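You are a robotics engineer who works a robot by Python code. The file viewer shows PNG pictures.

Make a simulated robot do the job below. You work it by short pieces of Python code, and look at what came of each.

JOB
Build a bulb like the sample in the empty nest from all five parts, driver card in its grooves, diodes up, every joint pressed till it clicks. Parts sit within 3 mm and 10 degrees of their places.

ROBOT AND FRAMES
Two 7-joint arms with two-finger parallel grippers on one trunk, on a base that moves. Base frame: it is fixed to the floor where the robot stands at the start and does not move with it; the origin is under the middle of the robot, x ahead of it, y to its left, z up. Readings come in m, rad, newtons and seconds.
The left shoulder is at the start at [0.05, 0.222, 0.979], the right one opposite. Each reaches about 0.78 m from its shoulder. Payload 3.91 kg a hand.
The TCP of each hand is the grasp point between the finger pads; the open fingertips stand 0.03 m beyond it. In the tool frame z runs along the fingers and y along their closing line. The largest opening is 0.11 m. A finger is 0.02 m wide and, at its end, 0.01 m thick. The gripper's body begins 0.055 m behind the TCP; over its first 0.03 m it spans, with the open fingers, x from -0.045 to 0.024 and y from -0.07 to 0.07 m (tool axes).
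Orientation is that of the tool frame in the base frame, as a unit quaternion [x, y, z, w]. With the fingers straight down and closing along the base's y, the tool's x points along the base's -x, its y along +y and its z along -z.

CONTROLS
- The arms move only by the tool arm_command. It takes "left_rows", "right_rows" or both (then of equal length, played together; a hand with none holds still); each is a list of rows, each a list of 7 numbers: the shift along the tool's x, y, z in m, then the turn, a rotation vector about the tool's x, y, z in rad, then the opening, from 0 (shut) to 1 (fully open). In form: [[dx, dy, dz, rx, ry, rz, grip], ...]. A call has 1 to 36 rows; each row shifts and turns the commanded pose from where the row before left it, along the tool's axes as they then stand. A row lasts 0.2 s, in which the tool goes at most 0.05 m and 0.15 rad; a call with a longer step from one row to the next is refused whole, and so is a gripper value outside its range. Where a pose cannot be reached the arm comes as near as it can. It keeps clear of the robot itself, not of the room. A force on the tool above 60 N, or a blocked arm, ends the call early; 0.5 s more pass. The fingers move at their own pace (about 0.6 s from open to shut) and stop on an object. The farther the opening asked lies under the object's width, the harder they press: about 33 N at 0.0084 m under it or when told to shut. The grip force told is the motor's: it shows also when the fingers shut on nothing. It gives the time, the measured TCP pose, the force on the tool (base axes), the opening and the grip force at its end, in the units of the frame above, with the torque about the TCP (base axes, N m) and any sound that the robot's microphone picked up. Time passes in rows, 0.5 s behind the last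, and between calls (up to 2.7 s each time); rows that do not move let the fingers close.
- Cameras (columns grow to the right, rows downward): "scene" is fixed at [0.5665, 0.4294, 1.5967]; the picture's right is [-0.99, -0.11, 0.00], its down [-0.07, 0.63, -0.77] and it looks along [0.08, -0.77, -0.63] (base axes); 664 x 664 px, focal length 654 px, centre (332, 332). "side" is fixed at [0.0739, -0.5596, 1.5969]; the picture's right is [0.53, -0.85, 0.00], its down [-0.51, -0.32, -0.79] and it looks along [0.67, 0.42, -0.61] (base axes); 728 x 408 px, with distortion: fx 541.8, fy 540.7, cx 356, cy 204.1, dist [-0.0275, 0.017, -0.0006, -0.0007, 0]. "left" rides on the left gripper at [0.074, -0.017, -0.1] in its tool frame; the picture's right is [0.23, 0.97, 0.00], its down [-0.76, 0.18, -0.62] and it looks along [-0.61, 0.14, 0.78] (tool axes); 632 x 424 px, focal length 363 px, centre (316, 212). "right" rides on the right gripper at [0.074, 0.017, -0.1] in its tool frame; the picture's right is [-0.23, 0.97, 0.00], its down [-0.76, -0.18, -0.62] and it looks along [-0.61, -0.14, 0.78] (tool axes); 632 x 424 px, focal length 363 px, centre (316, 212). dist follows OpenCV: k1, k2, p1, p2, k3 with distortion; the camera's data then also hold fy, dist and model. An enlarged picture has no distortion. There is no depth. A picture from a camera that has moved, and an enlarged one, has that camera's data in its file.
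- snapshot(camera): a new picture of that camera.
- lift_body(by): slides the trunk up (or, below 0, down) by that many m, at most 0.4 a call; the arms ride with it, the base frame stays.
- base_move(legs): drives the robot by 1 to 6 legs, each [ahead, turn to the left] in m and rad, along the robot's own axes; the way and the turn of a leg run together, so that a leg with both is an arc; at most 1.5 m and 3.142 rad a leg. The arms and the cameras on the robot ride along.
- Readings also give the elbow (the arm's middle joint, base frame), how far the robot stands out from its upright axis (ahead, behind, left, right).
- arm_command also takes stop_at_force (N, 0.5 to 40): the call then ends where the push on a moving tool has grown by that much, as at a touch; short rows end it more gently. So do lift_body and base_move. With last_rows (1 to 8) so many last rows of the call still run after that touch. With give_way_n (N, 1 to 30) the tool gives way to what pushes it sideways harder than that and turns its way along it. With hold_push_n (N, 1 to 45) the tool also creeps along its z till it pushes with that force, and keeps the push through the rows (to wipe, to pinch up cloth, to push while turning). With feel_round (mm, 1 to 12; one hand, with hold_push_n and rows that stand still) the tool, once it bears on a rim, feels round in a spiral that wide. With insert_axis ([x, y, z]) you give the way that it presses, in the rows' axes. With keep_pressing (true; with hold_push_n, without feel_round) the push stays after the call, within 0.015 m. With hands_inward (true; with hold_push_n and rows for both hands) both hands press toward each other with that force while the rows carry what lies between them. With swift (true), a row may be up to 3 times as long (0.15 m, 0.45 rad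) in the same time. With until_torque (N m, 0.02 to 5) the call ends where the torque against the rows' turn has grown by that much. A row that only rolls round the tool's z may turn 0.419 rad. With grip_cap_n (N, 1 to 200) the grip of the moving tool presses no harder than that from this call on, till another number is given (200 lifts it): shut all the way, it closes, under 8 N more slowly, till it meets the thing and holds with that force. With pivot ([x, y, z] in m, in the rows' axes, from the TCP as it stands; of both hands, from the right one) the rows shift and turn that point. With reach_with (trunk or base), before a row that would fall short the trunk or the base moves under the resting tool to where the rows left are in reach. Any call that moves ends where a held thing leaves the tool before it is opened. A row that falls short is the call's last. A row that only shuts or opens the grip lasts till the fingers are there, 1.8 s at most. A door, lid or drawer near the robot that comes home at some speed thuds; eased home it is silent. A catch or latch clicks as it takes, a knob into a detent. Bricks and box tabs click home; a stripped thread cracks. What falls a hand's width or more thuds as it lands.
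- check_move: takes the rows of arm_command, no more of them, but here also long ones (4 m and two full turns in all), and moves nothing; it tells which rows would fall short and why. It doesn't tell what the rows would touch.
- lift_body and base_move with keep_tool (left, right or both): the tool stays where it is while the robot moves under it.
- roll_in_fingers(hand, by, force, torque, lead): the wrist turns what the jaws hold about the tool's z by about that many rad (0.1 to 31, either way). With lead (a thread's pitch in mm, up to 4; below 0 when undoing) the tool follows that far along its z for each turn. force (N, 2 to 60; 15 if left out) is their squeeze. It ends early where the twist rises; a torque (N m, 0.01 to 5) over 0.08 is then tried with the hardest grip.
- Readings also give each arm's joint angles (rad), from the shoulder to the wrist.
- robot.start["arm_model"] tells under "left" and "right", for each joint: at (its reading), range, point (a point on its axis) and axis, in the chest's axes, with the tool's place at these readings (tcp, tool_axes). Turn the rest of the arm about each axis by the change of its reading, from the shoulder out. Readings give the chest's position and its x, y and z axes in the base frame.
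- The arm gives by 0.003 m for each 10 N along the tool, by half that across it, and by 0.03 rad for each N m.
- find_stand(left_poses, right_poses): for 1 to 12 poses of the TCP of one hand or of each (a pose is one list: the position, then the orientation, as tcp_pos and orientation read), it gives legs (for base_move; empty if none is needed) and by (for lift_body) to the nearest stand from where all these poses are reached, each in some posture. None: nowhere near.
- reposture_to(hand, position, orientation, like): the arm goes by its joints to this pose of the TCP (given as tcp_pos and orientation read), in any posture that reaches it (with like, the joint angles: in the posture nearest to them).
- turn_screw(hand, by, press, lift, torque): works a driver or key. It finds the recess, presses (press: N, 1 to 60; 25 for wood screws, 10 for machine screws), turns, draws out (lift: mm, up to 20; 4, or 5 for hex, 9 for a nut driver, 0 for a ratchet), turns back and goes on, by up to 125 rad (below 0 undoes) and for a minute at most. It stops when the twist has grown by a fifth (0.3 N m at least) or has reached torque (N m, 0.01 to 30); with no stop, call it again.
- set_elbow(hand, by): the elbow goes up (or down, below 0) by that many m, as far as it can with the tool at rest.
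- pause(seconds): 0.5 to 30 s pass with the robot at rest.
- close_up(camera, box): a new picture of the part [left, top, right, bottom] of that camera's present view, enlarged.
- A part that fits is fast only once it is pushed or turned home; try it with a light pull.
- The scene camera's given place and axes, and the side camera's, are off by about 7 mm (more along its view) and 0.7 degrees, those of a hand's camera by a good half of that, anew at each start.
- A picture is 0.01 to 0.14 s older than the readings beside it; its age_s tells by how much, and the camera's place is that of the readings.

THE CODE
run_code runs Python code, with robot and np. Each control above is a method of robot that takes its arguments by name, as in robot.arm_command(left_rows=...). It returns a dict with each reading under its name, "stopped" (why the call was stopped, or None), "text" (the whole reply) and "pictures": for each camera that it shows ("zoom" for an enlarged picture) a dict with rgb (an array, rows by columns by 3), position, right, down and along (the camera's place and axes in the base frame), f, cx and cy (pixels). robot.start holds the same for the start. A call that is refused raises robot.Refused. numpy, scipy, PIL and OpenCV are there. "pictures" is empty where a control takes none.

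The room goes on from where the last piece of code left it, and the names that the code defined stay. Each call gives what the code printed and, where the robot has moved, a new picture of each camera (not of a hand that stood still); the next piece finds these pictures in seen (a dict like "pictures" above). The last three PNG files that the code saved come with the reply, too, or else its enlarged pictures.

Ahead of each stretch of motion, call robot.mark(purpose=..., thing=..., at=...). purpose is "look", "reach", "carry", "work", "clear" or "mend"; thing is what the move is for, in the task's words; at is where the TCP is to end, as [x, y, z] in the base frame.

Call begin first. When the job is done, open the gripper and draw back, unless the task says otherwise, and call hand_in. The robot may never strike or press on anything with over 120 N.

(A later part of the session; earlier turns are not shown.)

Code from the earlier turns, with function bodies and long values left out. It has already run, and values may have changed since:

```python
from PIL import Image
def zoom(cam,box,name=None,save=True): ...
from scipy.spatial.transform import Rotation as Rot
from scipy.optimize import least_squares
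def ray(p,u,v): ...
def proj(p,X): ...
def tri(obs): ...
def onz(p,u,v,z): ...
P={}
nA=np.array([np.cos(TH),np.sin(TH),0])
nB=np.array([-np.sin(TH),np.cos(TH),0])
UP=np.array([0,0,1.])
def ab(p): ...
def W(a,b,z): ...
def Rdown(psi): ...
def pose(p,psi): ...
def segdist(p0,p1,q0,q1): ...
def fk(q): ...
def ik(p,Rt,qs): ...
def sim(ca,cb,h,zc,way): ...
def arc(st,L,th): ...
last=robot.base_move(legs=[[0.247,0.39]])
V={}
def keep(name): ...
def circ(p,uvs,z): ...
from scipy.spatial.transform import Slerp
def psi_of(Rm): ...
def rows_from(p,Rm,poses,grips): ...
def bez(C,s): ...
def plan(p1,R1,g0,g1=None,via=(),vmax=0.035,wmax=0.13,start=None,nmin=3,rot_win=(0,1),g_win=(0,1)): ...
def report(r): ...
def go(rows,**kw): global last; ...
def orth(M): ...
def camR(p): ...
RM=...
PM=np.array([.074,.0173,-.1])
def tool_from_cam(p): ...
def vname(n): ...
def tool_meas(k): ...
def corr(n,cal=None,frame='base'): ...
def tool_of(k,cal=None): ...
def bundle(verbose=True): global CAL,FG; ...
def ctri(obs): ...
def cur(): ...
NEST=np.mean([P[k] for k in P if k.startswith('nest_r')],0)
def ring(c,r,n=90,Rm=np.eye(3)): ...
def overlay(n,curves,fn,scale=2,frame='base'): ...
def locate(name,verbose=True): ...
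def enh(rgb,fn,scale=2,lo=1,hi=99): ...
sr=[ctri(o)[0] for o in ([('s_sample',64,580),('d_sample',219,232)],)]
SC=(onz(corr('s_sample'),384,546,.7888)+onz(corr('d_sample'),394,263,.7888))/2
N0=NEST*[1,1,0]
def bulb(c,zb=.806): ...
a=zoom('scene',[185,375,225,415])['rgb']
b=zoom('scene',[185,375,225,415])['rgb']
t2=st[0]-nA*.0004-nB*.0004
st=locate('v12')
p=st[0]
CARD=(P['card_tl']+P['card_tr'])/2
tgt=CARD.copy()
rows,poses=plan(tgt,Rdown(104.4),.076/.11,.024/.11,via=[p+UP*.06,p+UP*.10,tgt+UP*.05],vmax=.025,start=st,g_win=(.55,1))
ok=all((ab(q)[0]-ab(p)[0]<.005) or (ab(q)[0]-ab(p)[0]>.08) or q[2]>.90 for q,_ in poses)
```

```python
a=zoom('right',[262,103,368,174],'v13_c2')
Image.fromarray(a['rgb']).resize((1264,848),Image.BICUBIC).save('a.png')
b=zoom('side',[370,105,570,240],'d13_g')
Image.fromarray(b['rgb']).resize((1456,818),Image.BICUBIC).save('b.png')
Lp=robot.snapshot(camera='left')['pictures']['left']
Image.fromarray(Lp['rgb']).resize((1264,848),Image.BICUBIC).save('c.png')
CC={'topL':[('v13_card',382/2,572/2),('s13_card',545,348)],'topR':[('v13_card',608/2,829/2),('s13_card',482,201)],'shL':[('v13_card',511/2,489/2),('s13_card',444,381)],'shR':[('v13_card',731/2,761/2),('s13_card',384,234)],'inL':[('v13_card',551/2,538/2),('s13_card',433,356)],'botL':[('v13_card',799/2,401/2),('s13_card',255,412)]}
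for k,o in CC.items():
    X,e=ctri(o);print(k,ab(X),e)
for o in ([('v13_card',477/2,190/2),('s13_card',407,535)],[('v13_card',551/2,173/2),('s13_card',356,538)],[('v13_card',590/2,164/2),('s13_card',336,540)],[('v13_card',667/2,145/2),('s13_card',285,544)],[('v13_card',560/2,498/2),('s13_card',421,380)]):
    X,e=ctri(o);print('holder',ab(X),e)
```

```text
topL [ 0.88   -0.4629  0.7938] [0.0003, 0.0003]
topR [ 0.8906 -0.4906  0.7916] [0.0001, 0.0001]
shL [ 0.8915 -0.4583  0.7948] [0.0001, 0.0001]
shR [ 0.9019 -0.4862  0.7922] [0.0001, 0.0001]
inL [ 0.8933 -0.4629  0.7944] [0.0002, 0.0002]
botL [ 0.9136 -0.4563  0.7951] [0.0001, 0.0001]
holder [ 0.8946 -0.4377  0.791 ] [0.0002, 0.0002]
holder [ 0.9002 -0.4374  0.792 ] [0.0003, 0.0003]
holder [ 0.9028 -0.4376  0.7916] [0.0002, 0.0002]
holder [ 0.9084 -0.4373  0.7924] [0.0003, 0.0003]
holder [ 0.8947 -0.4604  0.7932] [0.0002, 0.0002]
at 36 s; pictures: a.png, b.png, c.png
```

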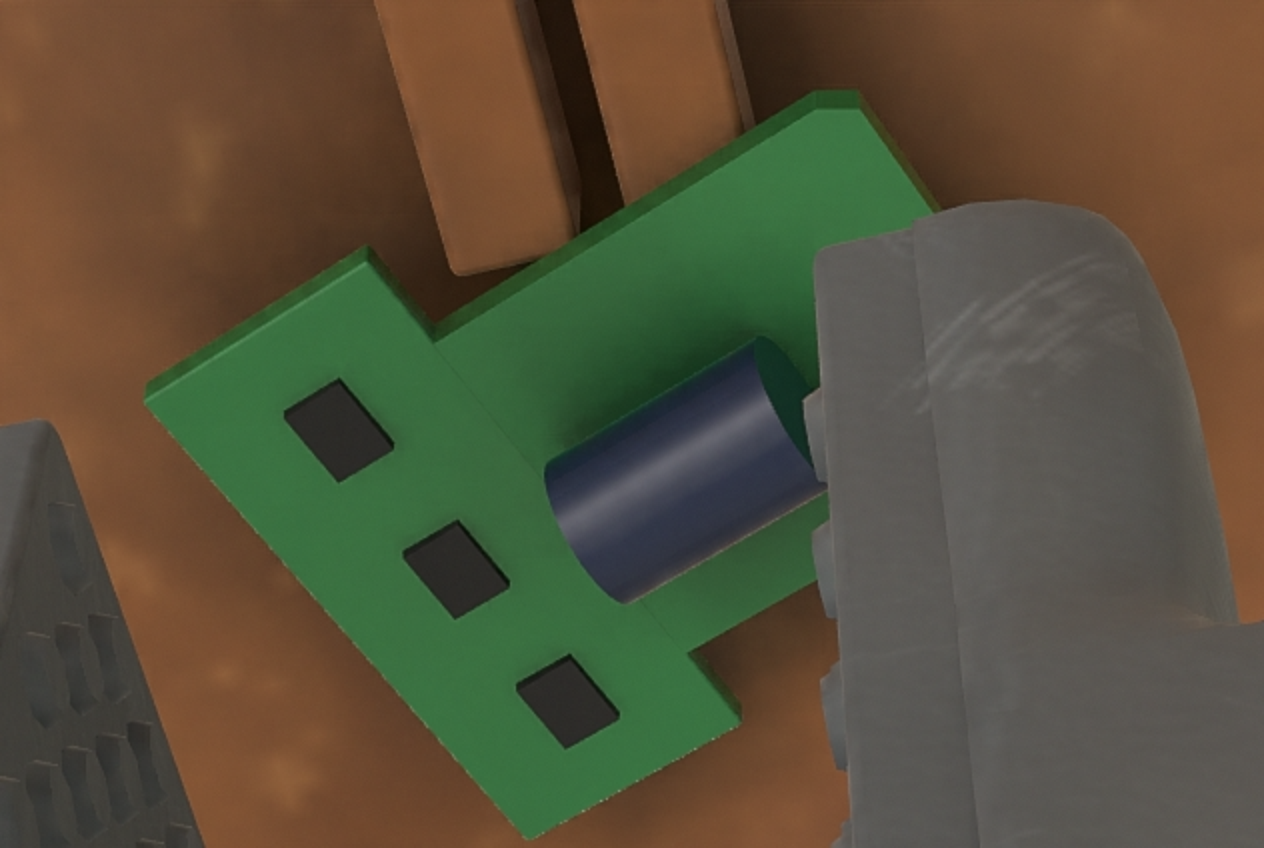

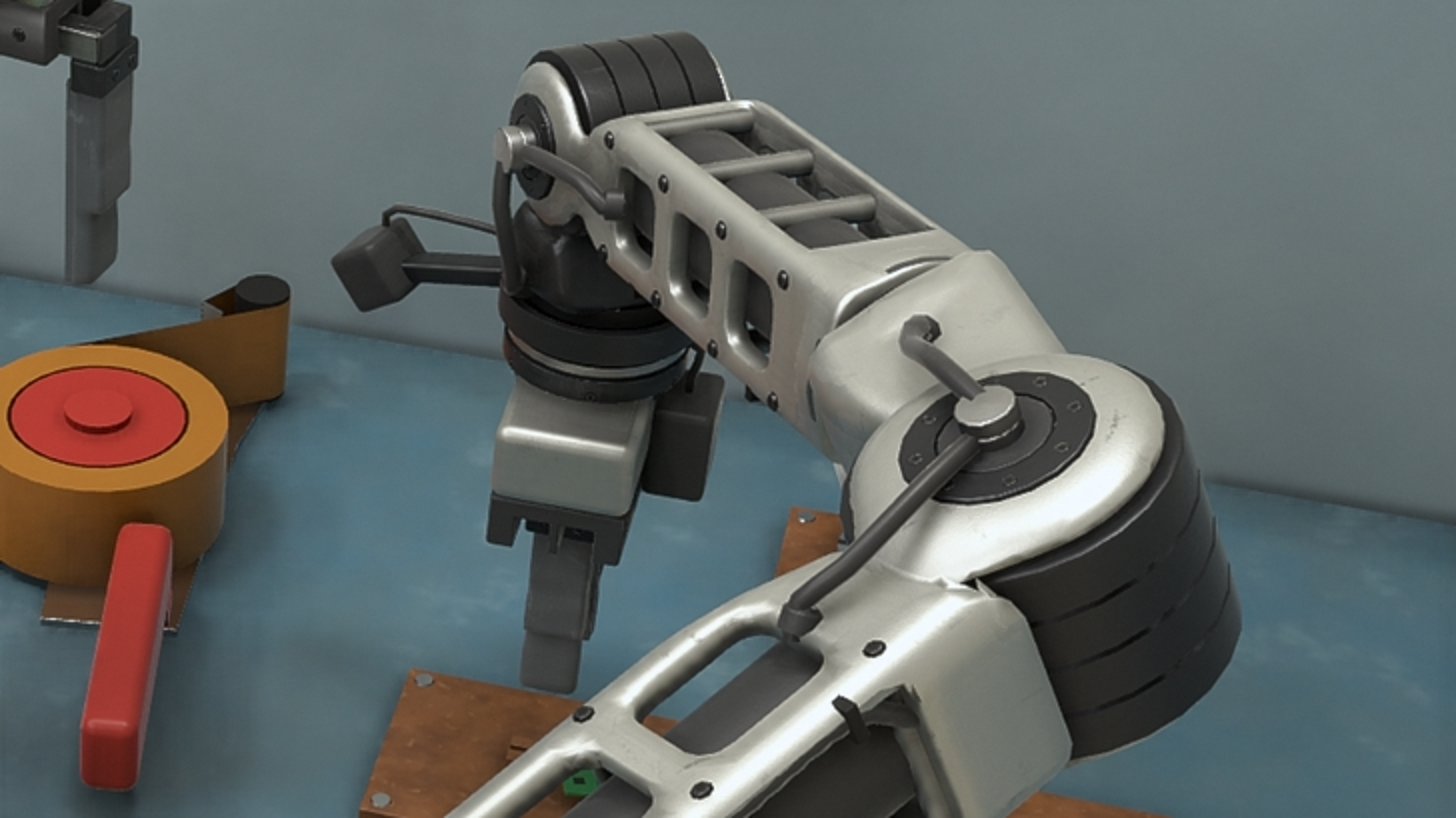

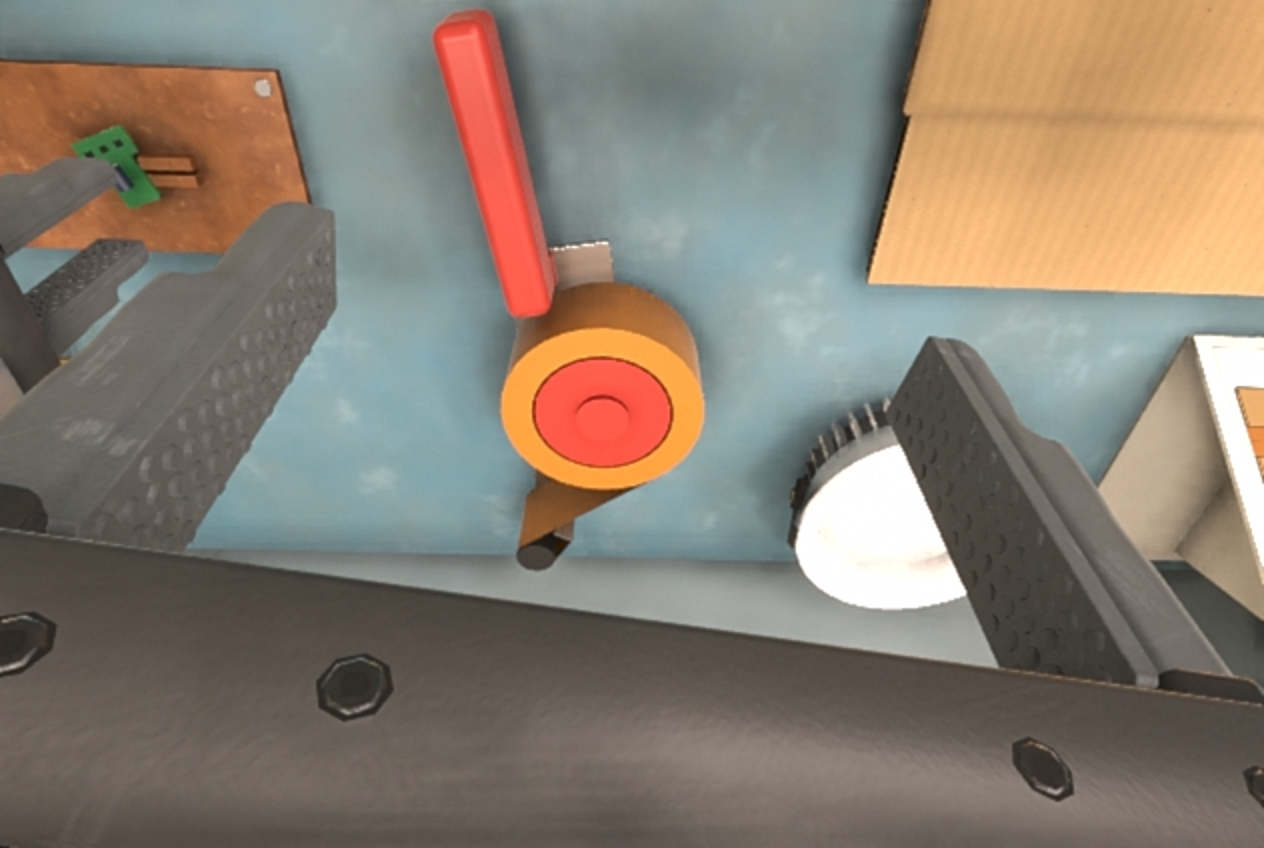

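```python
# card frame: x = toward top, y = width, z = capacitor side; origin = middle of the top edge
CM={'topL':(0,-.015),'topR':(0,.015),'shL':(-.012,-.015),'shR':(-.012,.015),'inL':(-.012,-.010),'inR':(-.012,.010),'botL':(-.034,-.0085),'botR':(-.034,.0085),'bL2':(-.0325,-.010),'bR2':(-.0325,.010)}
def fit_card(obs,x0,frame='base'):
    def f(x):
        Rm=Rot.from_rotvec(x[3:]).as_matrix();r=[]
        for n,k,side,u,v in obs: r+=list(proj(corr(n,frame=frame),x[:3]+Rm@[*CM[k],side*.0008])[0]-[u,v])
        return np.array(r)
    s=least_squares(f,x0,x_scale=[.001]*3+[.05]*3);print('res',s.fun.round(1))
    return s.x[:3],Rot.from_rotvec(s.x[3:]).as_matrix()
obs=[('v13_c2',k,1,u/2,v/2) for k,u,v in [('topL',144,402),('topR',527,840),('shL',369,260),('shR',742,720),('inL',434,342),('inR',689,653),('botL',860,108),('bL2',816,109)]]
obs+=[('s13_card',k,1,u,v) for k,u,v in [('topL',545,348),('topR',482,201),('shL',444,381),('shR',384,234),('inL',433,356),('botL',255,412),('botR',218,322)]]
cp,cR=fit_card(obs,np.r_[W(.885,-.477,.792),Rot.from_euler('z',215,degrees=True).as_rotvec()])
print(ab(cp),[ab(cR[:,i]) for i in range(3)],psi_of(cR))
def boxpts(lo,hi,s=.005):
    g=[np.linspace(a,b,max(2,int((b-a)/s)+1)) for a,b in zip(lo,hi)];return np.array(np.meshgrid(*g)).reshape(3,-1).T
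def hand_pts(gap):
    d={'fing':np.r_[boxpts([-.01,gap/2,-.055],[.01,gap/2+.016,.03]),boxpts([-.01,-gap/2-.016,-.055],[.01,-gap/2,.03])],
    'body':boxpts([-.026,-.065,-.105],[.026,.065,-.055]),'box':boxpts([-.047,-.025,-.12],[-.024,.025,-.062]),
    'flange':np.concatenate([ring([0,0,z],.042,30) for z in np.linspace(-.16,-.105,8)]+[ring([0,0,z],.055,30) for z in np.linspace(-.22,-.16,6)]),
    'cam':PM+boxpts([-.016,-.016,-.034],[.016,.016,0])@RM.T}
    return d
def clear(p,Rm,gap,top=.861):
    out={}
    for k,X in hand_pts(gap).items():
        Y=p+X@Rm.T;r=np.linalg.norm((Y-NEST)[:,:2],axis=1)
        dh=np.hypot(np.maximum(r-.03,0),np.maximum(Y[:,2]-top,0)).min()
        out[k]=(round(dh,3),round(Y[:,2].min(),3))
    return {k:tuple(map(float,v)) for k,v in out.items()}
def Rtilt(psi,t): return Rdown(psi)@Rot.from_euler('y',t,degrees=True).as_matrix()
psc=psi_of(cR)-180
for t in (30,33,36):
    Rg=Rtilt(psc,t);uh=np.array([*cR[:2,0],0]);corner=cp-uh*.0043;corner[2]=.7875
    pg=corner-Rg@[-.0098,0,.03]
    Rc2=np.stack([UP,np.cross(-nA,UP),-nA],1);cp2=W(.9015,-.449,.820)
    T=Rc2@cR.T;Rp=T@Rg;pp=cp2+T@(pg-cp)
    print(t,'pick',ab(pg),ab(Rg[:,2]),clear(pg,Rg,.04));print('  place',ab(pp),ab(Rp[:,2]),clear(pp,Rp,.04))
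    c=np.array(last['chest position']);Rz=np.array(last['chest axes']).T
    q=np.array(last['right_joint angles']);p0,R0=tool_of('v13')
    for (p1,R1) in [(pg,Rg),(pg+UP*.05,Rg@Rot.from_euler('z',-90,degrees=True).as_matrix()),(pp,Rp)]:
        sl=Slerp([0,1],Rot.from_matrix([R0,R1]))
        for s_ in np.linspace(0,1,11)[1:]: q,e=ik(Rz.T@(p0+(p1-p0)*s_-c),Rz.T@sl(s_).as_matrix(),q)
        p0,R0=p1,R1;print('   q',q.round(2),round(e,4),'elbow',ab(c+Rz@fk(q)[2][3]),'wrist',ab(c+Rz@fk(q)[2][5]))
```

```text
res [ 0.9 -3.4  4.1 -1.6 -3.6  0.  -0.   1.4 -2.1  0.5 -3.  -0.9  5.2  1.9  2.7 -2.8  1.  -2.2 -0.9 -1.4  3.9 -1.1  0.7 -1.6  4.1 -1.1 -2.6 -1.8  0.4
  3.2]
[ 0.8853 -0.4765  0.7922] [array([-0.9335, -0.3562, -0.0414]), array([ 0.3585, -0.9302, -0.0795]), array([-0.0102, -0.0891,  0.996 ])] 215.2860252430221
30 pick [ 0.8833 -0.4773  0.8184] [ 0.4671  0.1783 -0.866 ] {'fing': (0.067, 0.787), 'body': (0.042, 0.853), 'box': (0.022, 0.849), 'flange': (0.036, 0.888), 'cam': (0.128, 0.938)}
  place [ 0.8753 -0.4511  0.8211] [ 0.8832  0.0705 -0.4637] {'fing': (0.056, 0.798), 'body': (0.005, 0.824), 'box': (0.058, 0.871), 'flange': (0.029, 0.833), 'cam': (0.069, 0.777)}
   q [ 2.09  0.94 -2.21  1.95 -1.59  0.79  0.45] 0.0 elbow [ 0.5691 -0.6728  1.0633] wrist [ 0.7946 -0.5112  0.9829]
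   q [ 2.16  0.96 -2.13  1.94 -1.47  0.91 -1.19] 0.0 elbow [ 0.5593 -0.6732  1.0749] wrist [ 0.7945 -0.5112  1.0329]
   q [ 1.39  1.12 -1.66  2.3  -2.86  0.95 -1.77] 0.0009 elbow [ 0.54   -0.6957  0.9525] wrist [ 0.7079 -0.4646  0.9101]
33 pick [ 0.8818 -0.4779  0.818 ] [ 0.5089  0.1942 -0.8387] {'fing': (0.063, 0.787), 'body': (0.036, 0.85), 'box': (0.016, 0.844), 'flange': (0.029, 0.883), 'cam': (0.122, 0.938)}
  place [ 0.8756 -0.4511  0.8227] [ 0.8578  0.0685 -0.5094] {'fing': (0.057, 0.799), 'body': (0.005, 0.828), 'box': (0.063, 0.875), 'flange': (0.031, 0.84), 'cam': (0.069, 0.787)}
   q [ 2.08  0.98 -2.2   1.99 -1.66  0.75  0.48] 0.0 elbow [ 0.5608 -0.6786  1.0562] wrist [ 0.7851 -0.5148  0.9774]
   q [ 2.18  0.99 -2.15  1.98 -1.52  0.85 -1.16] 0.0 elbow [ 0.551  -0.6776  1.0721] wrist [ 0.7851 -0.5148  1.0274]
   q [ 2.    0.98 -2.31  2.3  -2.86  0.86 -1.44] 0.0 elbow [ 0.5654 -0.6804  1.0415] wrist [ 0.7126 -0.4641  0.9196]
36 pick [ 0.8803 -0.4785  0.8175] [ 0.5492  0.2096 -0.809 ] {'fing': (0.06, 0.787), 'body': (0.029, 0.847), 'box': (0.01, 0.84), 'flange': (0.022, 0.878), 'cam': (0.115, 0.939)}
  place [ 0.876  -0.451   0.8244] [ 0.83    0.0663 -0.5538] {'fing': (0.058, 0.799), 'body': (0.006, 0.833), 'box': (0.068, 0.879), 'flange': (0.034, 0.848), 'cam': (0.069, 0.797)}
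   q [ 2.05  1.02 -2.19  2.02 -1.74  0.71  0.52] 0.0 elbow [ 0.5526 -0.6841  1.0484] wrist [ 0.776  -0.5183  0.9713]
   q [ 2.19  1.02 -2.18  2.01 -1.57  0.8  -1.13] 0.0 elbow [ 0.5428 -0.6817  1.069 ] wrist [ 0.776  -0.5183  1.0213]
   q [ 2.08  0.95 -2.36  2.28 -2.76  0.82 -1.46] 0.0 elbow [ 0.5688 -0.6745  1.0581] wrist [ 0.7183 -0.4636  0.9296]
at 36 s; pictures: none, as the robot has not moved
```

```python
t=35
Rg=Rot.from_rotvec(uh*np.radians(-2.0)).as_matrix()@Rtilt(psc,t)
print('closing line',ab(Rg[:,1]),'card width',ab(cR[:,1]))
corner=cp-uh*.0043;corner[2]=.7881
pg=corner-Rg@[-.0098,0,.03]
cp2=W(.9015,-.448,.820)
T=Rc2@cR.T;Rp=T@Rg;pp=cp2+T@(pg-cp)
print(ab(pg),clear(pg,Rg,.04));print(ab(pp),clear(pp,Rp,.04))
p0,R0=tool_of('v13')
Rmid=Rg@Rot.from_euler('z',-90,degrees=True).as_matrix()
seq=[(pg+UP*.025,Rg),(pg,Rg),(pg+UP*.03,Rg),(pg+UP*.05,Rmid),(pp+UP*.025,Rp),(pp,Rp),(pp+UP*.035,Rp),(W(.9015,-.448,.865),Rdown(104.4)),(W(.9015,-.448,.84),Rdown(104.4))]
print(robot.check_move(right_rows=rows_from(p0,R0,seq,[.3]*len(seq)))['text'])
for dz in (0,-.04,-.08):
    c=np.array(last['chest position'])+UP*dz;q=np.array(last['right_joint angles']);p0,R0=tool_of('v13');print(dz)
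    for (p1,R1) in seq[:6]:
        sl=Slerp([0,1],Rot.from_matrix([R0,R1]))
        for s_ in np.linspace(0,1,11)[1:]: q,e=ik(Rz.T@(p0+(p1-p0)*s_-c),Rz.T@sl(s_).as_matrix(),q)
    print('   q',q.round(2),round(e,4),'elbow',ab(c+Rz@fk(q)[2][3]),'wrist',ab(c+Rz@fk(q)[2][5]))
# measure camera housing and body in tool frame from the side picture
pt,Rt=tool_of('v13');cd=corr('d13_g')
def ontool(cam,u,v,pt,Rt,ax,val):
    o,d=ray(cam,u,v);o=Rt.T@(o-pt);d=Rt.T@d;return o+d*(val-o[ax])/d[ax]
for u,v,y in [(331,262,.008),(362,311,.004),(385,225,.036),(487,541,-.052),(620,566,-.052),(703,500,-.02),(722,378,.02)]:
    print((u,v),ontool(cd,u/2,v/2,pt,Rt,1,y))
pt,Rt=tool_of('v9');print('rail end',ontool(corr('s9_h'),806/1.6,104/1.6,pt,Rt,0,.024))
```

```text
closing line [ 0.3563 -0.9337 -0.0349] card width [ 0.3585 -0.9302 -0.0795]
[ 0.8812 -0.4793  0.8183] {'fing': (0.061, 0.787), 'body': (0.031, 0.846), 'box': (0.011, 0.841), 'flange': (0.024, 0.88), 'cam': (0.117, 0.938)}
[ 0.8752 -0.449   0.8238] {'fing': (0.059, 0.799), 'body': (0.01, 0.831), 'box': (0.069, 0.877), 'flange': (0.037, 0.845), 'cam': (0.076, 0.794)}
every row is in reach
0
   q [ 1.88  1.01 -2.14  2.3  -2.75  0.93 -1.56] 0.0 elbow [ 0.5659 -0.6839  1.0222] wrist [ 0.7154 -0.4563  0.9262]
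-0.04
   q [ 2.    1.03 -2.1   2.32 -2.57  0.94 -1.65] 0.0 elbow [ 0.5554 -0.6849  1.0006] wrist [ 0.7154 -0.4563  0.9262]
-0.08
   q [ 2.1   1.04 -2.05  2.31 -2.39  0.96 -1.75] 0.0 elbow [ 0.5458 -0.6847  0.9757] wrist [ 0.7154 -0.4563  0.9262]
(331, 262) [ 0.0969  0.008  -0.1181]
(362, 311) [ 0.0837  0.004  -0.1026]
(385, 225) [ 0.0839  0.036  -0.1199]
(487, 541) [ 0.0231 -0.052  -0.0539]
(620, 566) [-0.0232 -0.052  -0.0536]
(703, 500) [-0.0454 -0.02   -0.0646]
(722, 378) [-0.043   0.02   -0.0897]
rail end [ 0.024  -0.0548 -0.0569]
at 36 s; pictures: scene, side
```

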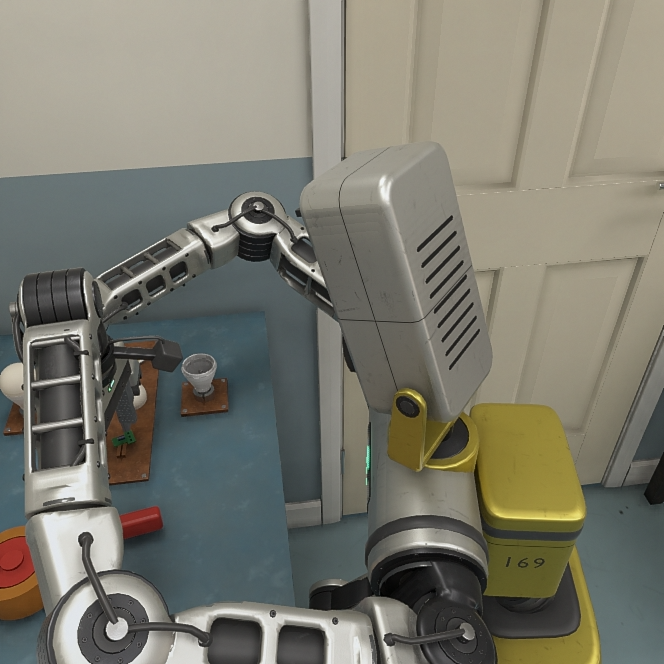

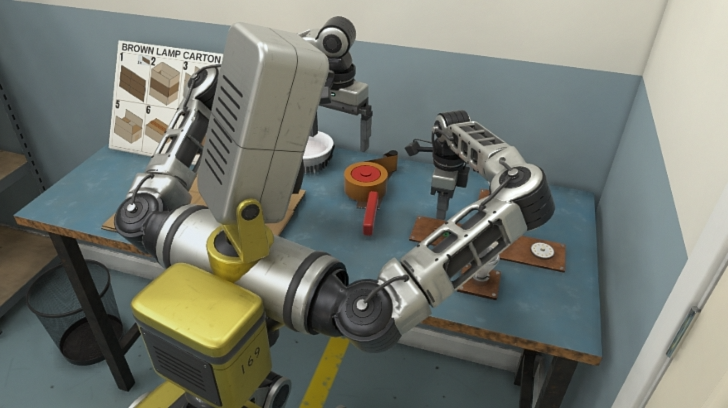

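```python
st=tool_of('v13')
rows,poses=plan(pg+UP*.015,Rg,.024/.11,.044/.11,via=[pg+UP*.05],vmax=.015,wmax=.11,start=st)
print(min(min(v[0] for v in clear(p,R_,.044).values()) for p,R_ in poses),min(clear(p,R_,.044)['fing'][1] for p,R_ in poses))
robot.mark(purpose='mend',thing='driver card',at=list(map(float,pg)))
go(rows);st=locate('v14')
print('err',ab(st[0]-pg-UP*.015),Rot.from_matrix(st[1]@Rg.T).as_rotvec())
def card_outline(cp,cR,side=1):
    ks=['topL','topR','shR','inR','bR2','botR','botL','bL2','inL','shL','topL'];pts=[]
    for a,b in zip(ks[:-1],ks[1:]):
        A=np.array([*CM[a],side*.0008]);B=np.array([*CM[b],side*.0008]);n=max(2,int(np.linalg.norm(A-B)/.001))
        pts+=list(A+(B-A)*np.linspace(0,1,n)[:,None])
    return cp+np.array(pts)@cR.T
u,v=proj(corr('v14_full'),cp-cR[:,0]*.017)[0];print(u,v)
zoom('right',[int(u-75),int(v-50),int(u+75),int(v+51)],'v14_c');overlay('v14_c',[card_outline(cp,cR)],'a.png')
zoom('scene',[95,410,150,465],'s14_c');overlay('s14_c',[card_outline(cp,cR)],'b.png',1.5)
```

```text
0.02 0.802
stopped None | tcp ab [ 0.8822 -0.4777  0.8322] psi 33.75 z [ 0.53    0.2326 -0.8155] F [-1.1, -0.4, -0.2] T [0.01, 0.01, 0.03] gap 0.045 0.0
  q [2.096, 1.016, -2.187, 1.997, -1.614, 0.733, 0.454] elbow [ 0.5523 -0.6841  1.0545] chest [0.4726, -0.0705, 0.9799] t 39.8
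  >> right joints allow a turn about the tool's z of: [2.443, -3.316]
v14 2 rivets [-0.6 -0.2  0.7 -0.1] corr [ 0.001  -0.0001  0.    ] tool [ 0.8822 -0.4778  0.8327] 33.7869216787072 cam-tcp [-0.002   0.0001  0.0009]
err [ 0.0011  0.0015 -0.0006] [ 0.0027 -0.0025 -0.0011]
311.50099838346614 148.04512440375996
at 40 s; pictures: scene, right, side, a.png, b.png
```

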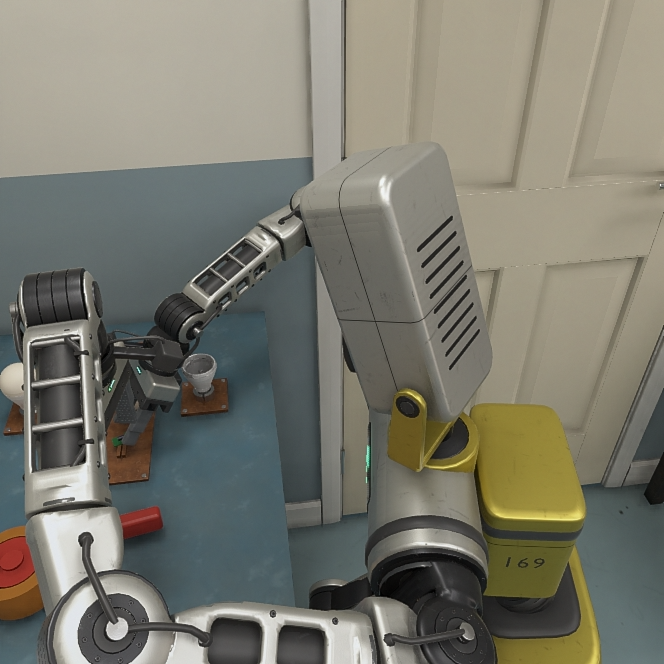

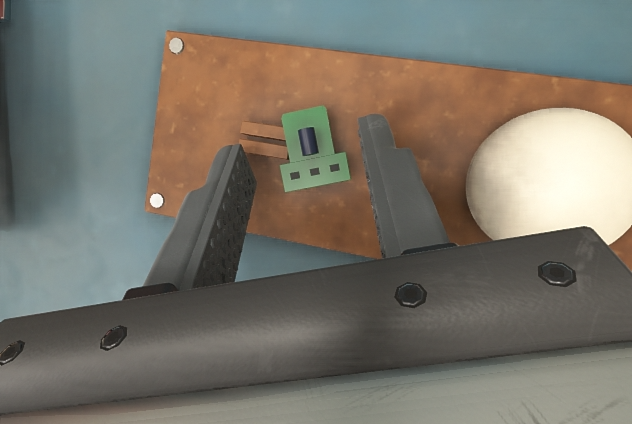

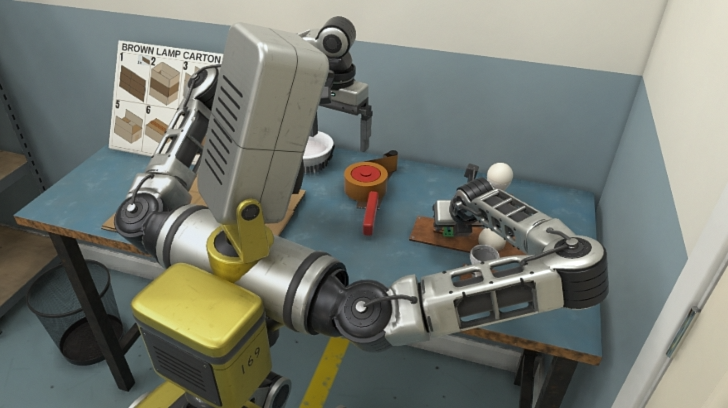

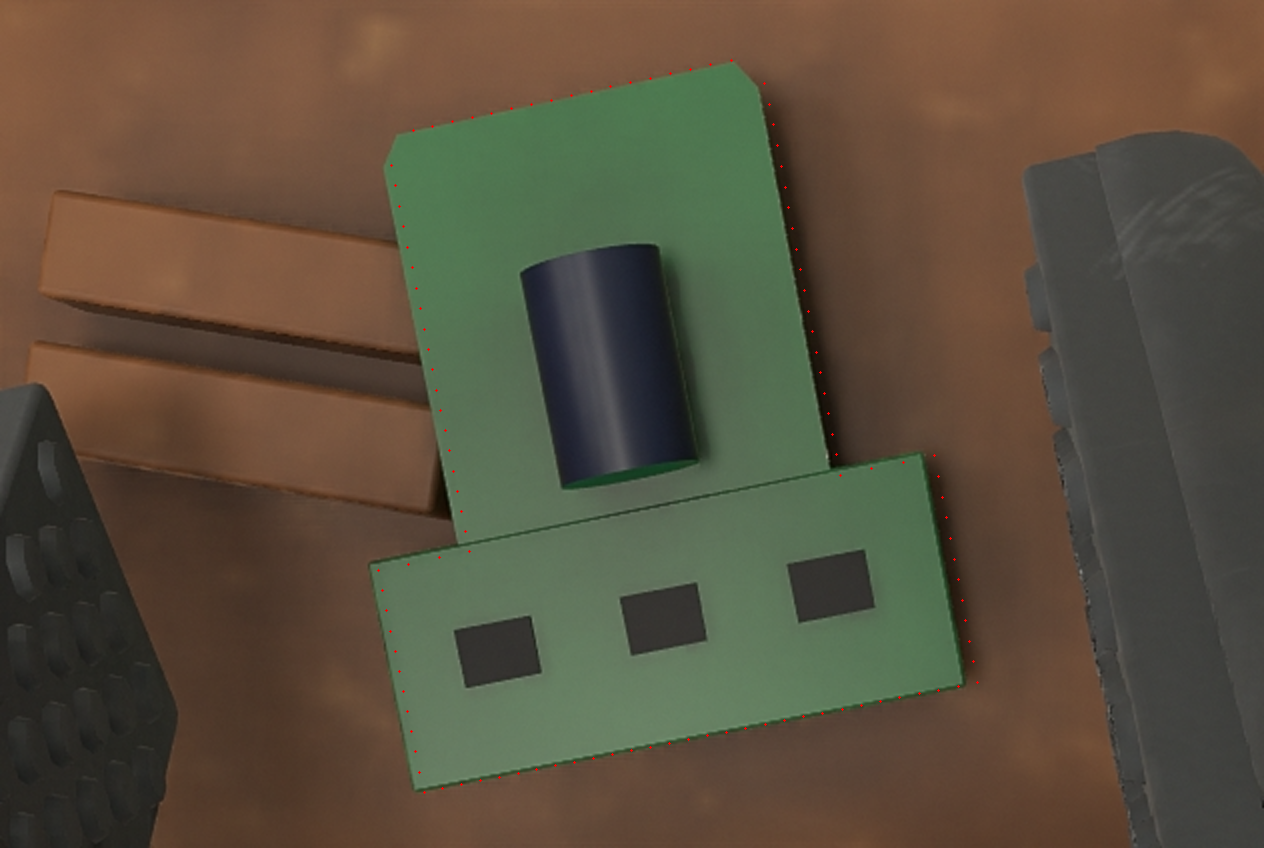

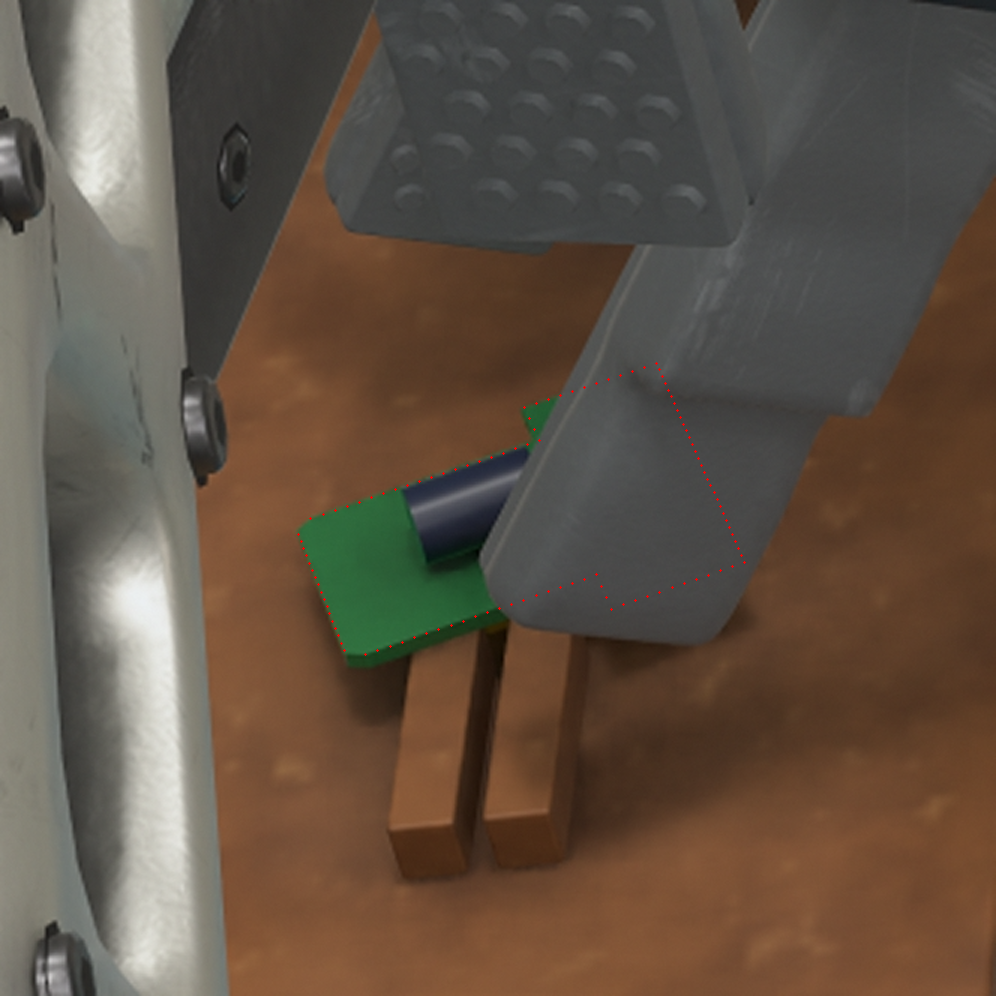

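```python
st=tool_of('v14');tg=pg-cR[:,1]*.0004
rows,_=plan(tg,Rg,.044/.11,.038/.11,via=[tg+UP*.008],vmax=.004,start=st)
go(rows,stop_at_force=4);st=locate('v15')
err=Rg.T@(st[0]-tg);print('err tool',err,'low corner',[(st[0]+st[1]@[-.0098,y,.03])[2] for y in (-.016,.016)])
if abs(err[1])<.0016 and abs(st[0][2]-tg[2])<.0015:
    go([[0,0,0,0,0,0,0]],grip_cap_n=14);st=locate('v16')
n='v16' if 'v16' in V else 'v15'
u,v=proj(corr(n+'_full'),cp-cR[:,0]*.017)[0]
zoom('right',[int(u-85),int(v-55),int(u+85),int(v+59)],n+'_c');overlay(n+'_c',[card_outline(cp,cR)],'a.png')
zoom('scene',[95,410,150,465],'s16_c');overlay('s16_c',[card_outline(cp,cR)],'b.png',1.5)
```

```text
stopped None | tcp ab [ 0.8793 -0.4809  0.8173] psi 33.88 z [ 0.5298  0.2353 -0.8148] F [-0.6, -0.1, 1.5] T [0.01, -0.02, -0.02] gap 0.0389 0.1
  q [2.035, 1.031, -2.164, 2.004, -1.674, 0.721, 0.471] elbow [ 0.5526 -0.6871  1.0444] chest [0.4726, -0.0705, 0.98] t 41.2
  >> right joints allow a turn about the tool's z of: [2.443, -3.491]
v15 2 rivets [-0.2  0.3  0.1 -0.6] corr [ 0.0008  0.0011 -0.0002] tool [ 0.88   -0.4792  0.8171] 33.86176001257835 cam-tcp [-0.0004  0.0013  0.    ]
err tool [-0.0015 -0.0001  0.0003] low corner [np.float64(0.787618722276366), np.float64(0.7864485794629676)]
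stopped None | tcp ab [ 0.8792 -0.4809  0.8172] psi 33.75 z [ 0.53    0.2326 -0.8155] F [-0.5, -0.3, -0.6] T [0.01, -0.04, -0.03] gap 0.0291 12.0
  q [2.035, 1.031, -2.164, 2.004, -1.674, 0.721, 0.471] elbow [ 0.5526 -0.6871  1.0444] chest [0.4726, -0.0705, 0.98] t 42.2
  >> right_mean force: [0.02, 0.04, 0.07]
  >> right joints allow a turn about the tool's z of: [2.443, -3.491]
v16 2 rivets [-0.2  0.3  0.  -0.6] corr [ 0.0009  0.0011 -0.0001] tool [ 0.8799 -0.4792  0.8171] 33.859119378526614 cam-tcp [-0.0004  0.0012  0.0001]
at 42 s; pictures: scene, right, side, a.png, b.png
```

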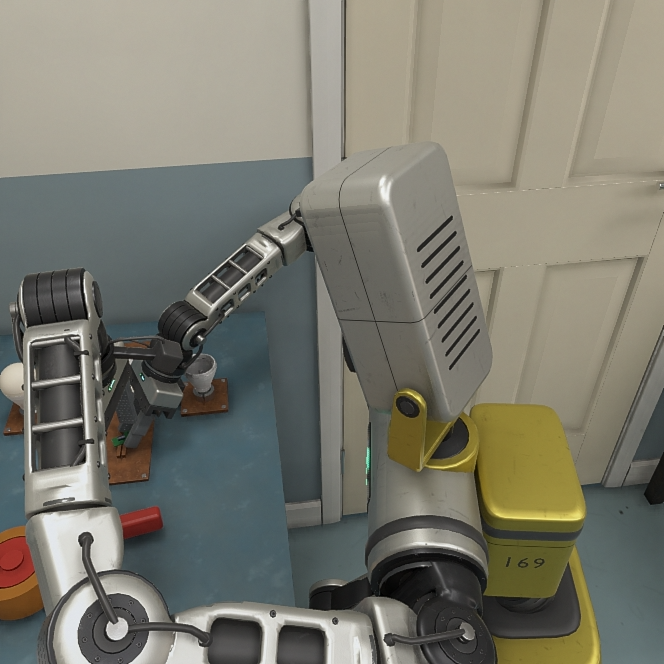

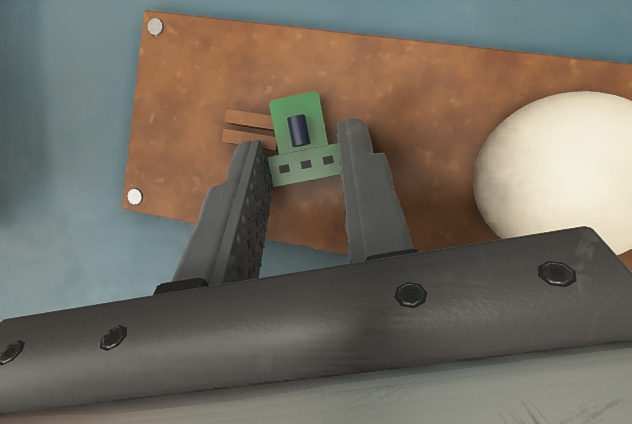

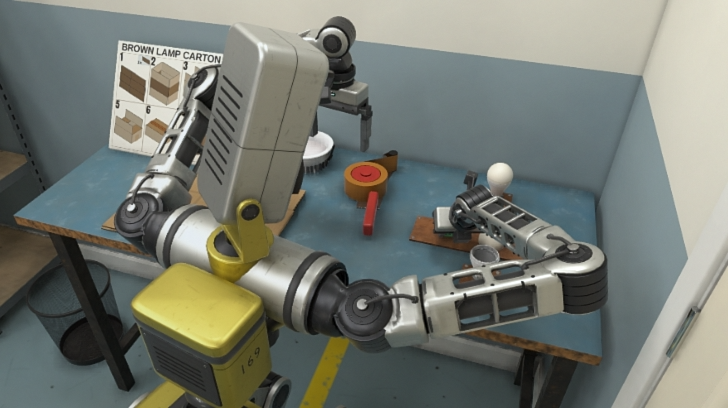

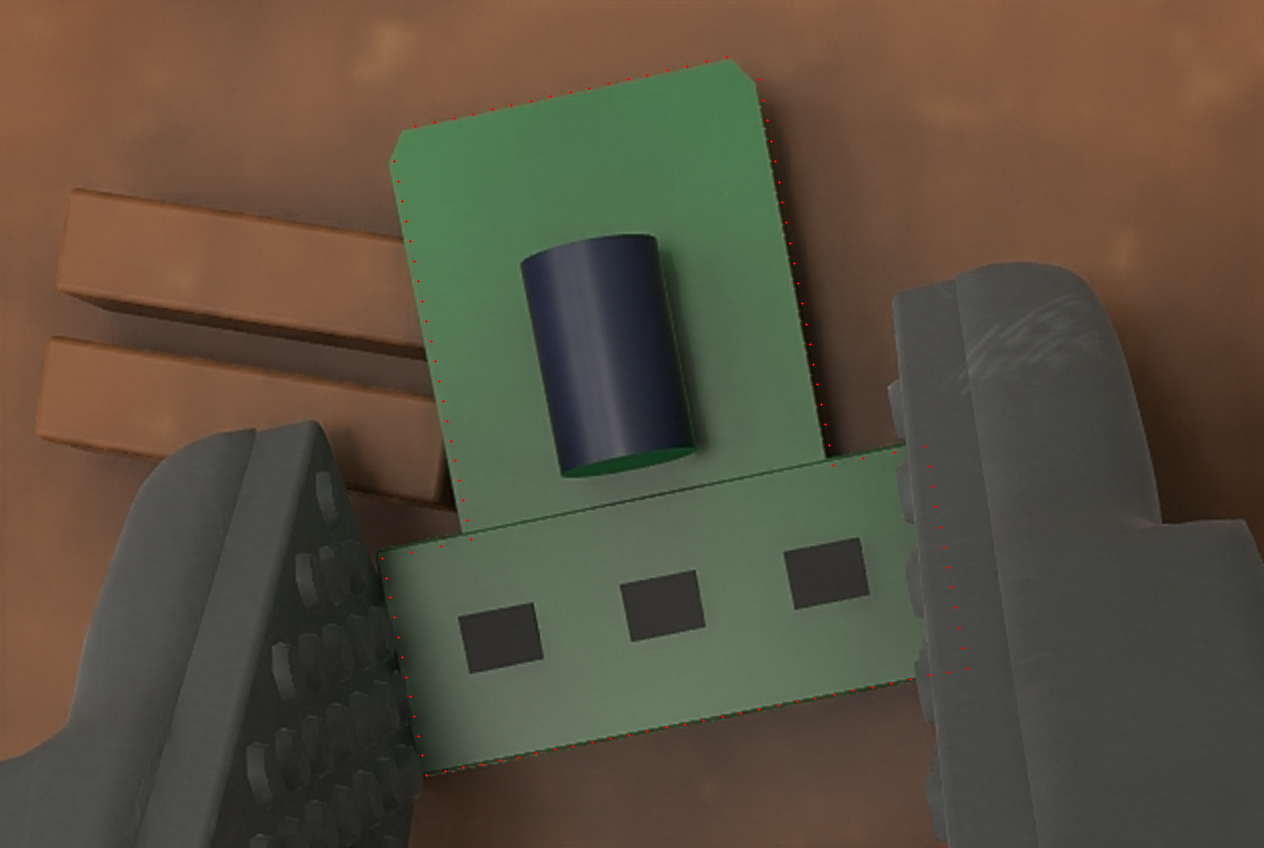

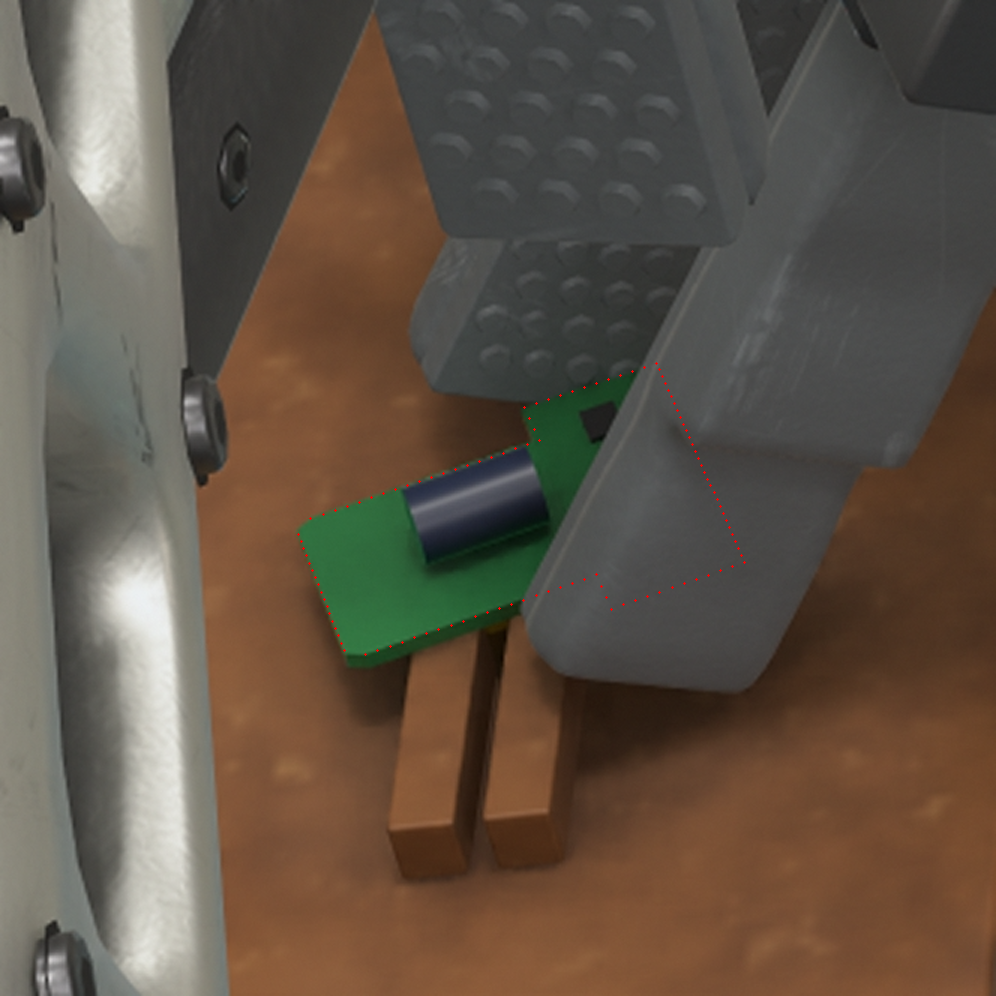

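```python
st=tool_of('v16');cp_t=st[1].T@(cp-cR[:,1]*.0003-st[0]);cR_t=st[1].T@cR
def tool_for_card(cp2,Rc2): Rt=Rc2@cR_t.T;return cp2-Rt@cp_t,Rt
pp,Rp=tool_for_card(W(.9015,-.448,.832),Rc2)
rv=Rot.from_matrix(st[1].T@Rp).as_rotvec();print(rv)
rows,poses=plan(pp,Rp,0,via=[st[0]+UP*.06,pp+UP*.045],vmax=.015,wmax=.14,start=st,rot_win=(.05,.98))
cl=[clear(p,R_,.03) for p,R_ in poses];print(len(rows))
Lf=np.array(last['left_tcp_pos'])+boxpts([-.01,-.071,-.03],[.01,.071,.055],.01)
from scipy.spatial.distance import cdist
for (p,R_),c_ in list(zip(poses,cl))[::3]+[(poses[-1],cl[-1])]:
    print(ab(p),min(v[0] for v in c_.values()),c_['cam'][1],round(float(card_outline(p+R_@cp_t,R_@cR_t)[:,2].min()),3),round(float(cdist(p+hand_pts(.03)['cam']@R_.T,Lf).min()),3))
ck=robot.check_move(right_rows=rows)['text'];print(ck)
if rv[2]<0 and 'every row' in ck and min(min(v[0] for v in c_.values()) for c_ in cl)>.008:
    robot.mark(purpose='mend',thing='driver card',at=list(map(float,pp-UP*.012)))
    go(rows);st=locate('v17')
    c1,R1=st[0]+st[1]@cp_t,st[1]@cR_t;print(ab(c1),[ab(R1[:,i]) for i in range(3)])
    zoom('right',[190,50,410,198],'v17_c');overlay('v17_c',[card_outline(c1,R1)],'a.png')
    zoom('scene',[95,415,150,470],'s17_c');overlay('s17_c',[card_outline(c1,R1)],'b.png',1.5)
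```

```text
[-0.5557 -0.379  -2.8669]
30
[ 0.8799 -0.4791  0.8196] 0.011 0.939 0.794 0.2
[ 0.8799 -0.4786  0.8302] 0.02 0.952 0.806 0.187
[ 0.8797 -0.4768  0.8431] 0.035 0.964 0.816 0.148
[ 0.8792 -0.4732  0.8551] 0.04 0.963 0.823 0.102
[ 0.8786 -0.4681  0.8636] 0.049 0.947 0.827 0.076
[ 0.8779 -0.4622  0.8669] 0.036 0.92 0.827 0.077
[ 0.8772 -0.4567  0.8649] 0.035 0.887 0.823 0.113
[ 0.8767 -0.4525  0.8585] 0.035 0.856 0.816 0.157
[ 0.8765 -0.4501  0.8496] 0.025 0.831 0.809 0.192
[ 0.8764 -0.4493  0.8411] 0.016 0.813 0.802 0.218
[ 0.8763 -0.4492  0.8369] 0.014 0.808 0.798 0.224
every row is in reach
stopped None | tcp ab [ 0.8781 -0.4501  0.8372] psi 197.10 z [ 0.8349  0.0312 -0.5495] F [0.0, -0.8, 0.9] T [0.05, 0.01, -0.01] gap 0.0294 12.5
  q [1.937, 1.002, -2.143, 2.299, -2.672, 0.935, -1.59] elbow [ 0.5674 -0.682   1.0364] chest [0.4746, -0.0713, 0.9808] t 48.5
  >> right joints allow a turn about the tool's z of: [5.934, -1.745]
v17 0 rivets [] corr [0. 0. 0.] tool [ 0.8778 -0.4503  0.8375] 197.03093334333485 cam-tcp [-0.0008 -0.0003  0.0007]
[ 0.9029 -0.4492  0.8325] [array([0.0041, 0.0042, 1.    ]), array([ 0.0026,  1.    , -0.0042]), array([-1.    ,  0.0026,  0.0041])]
at 49 s; pictures: scene, right, side, a.png, b.png
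```

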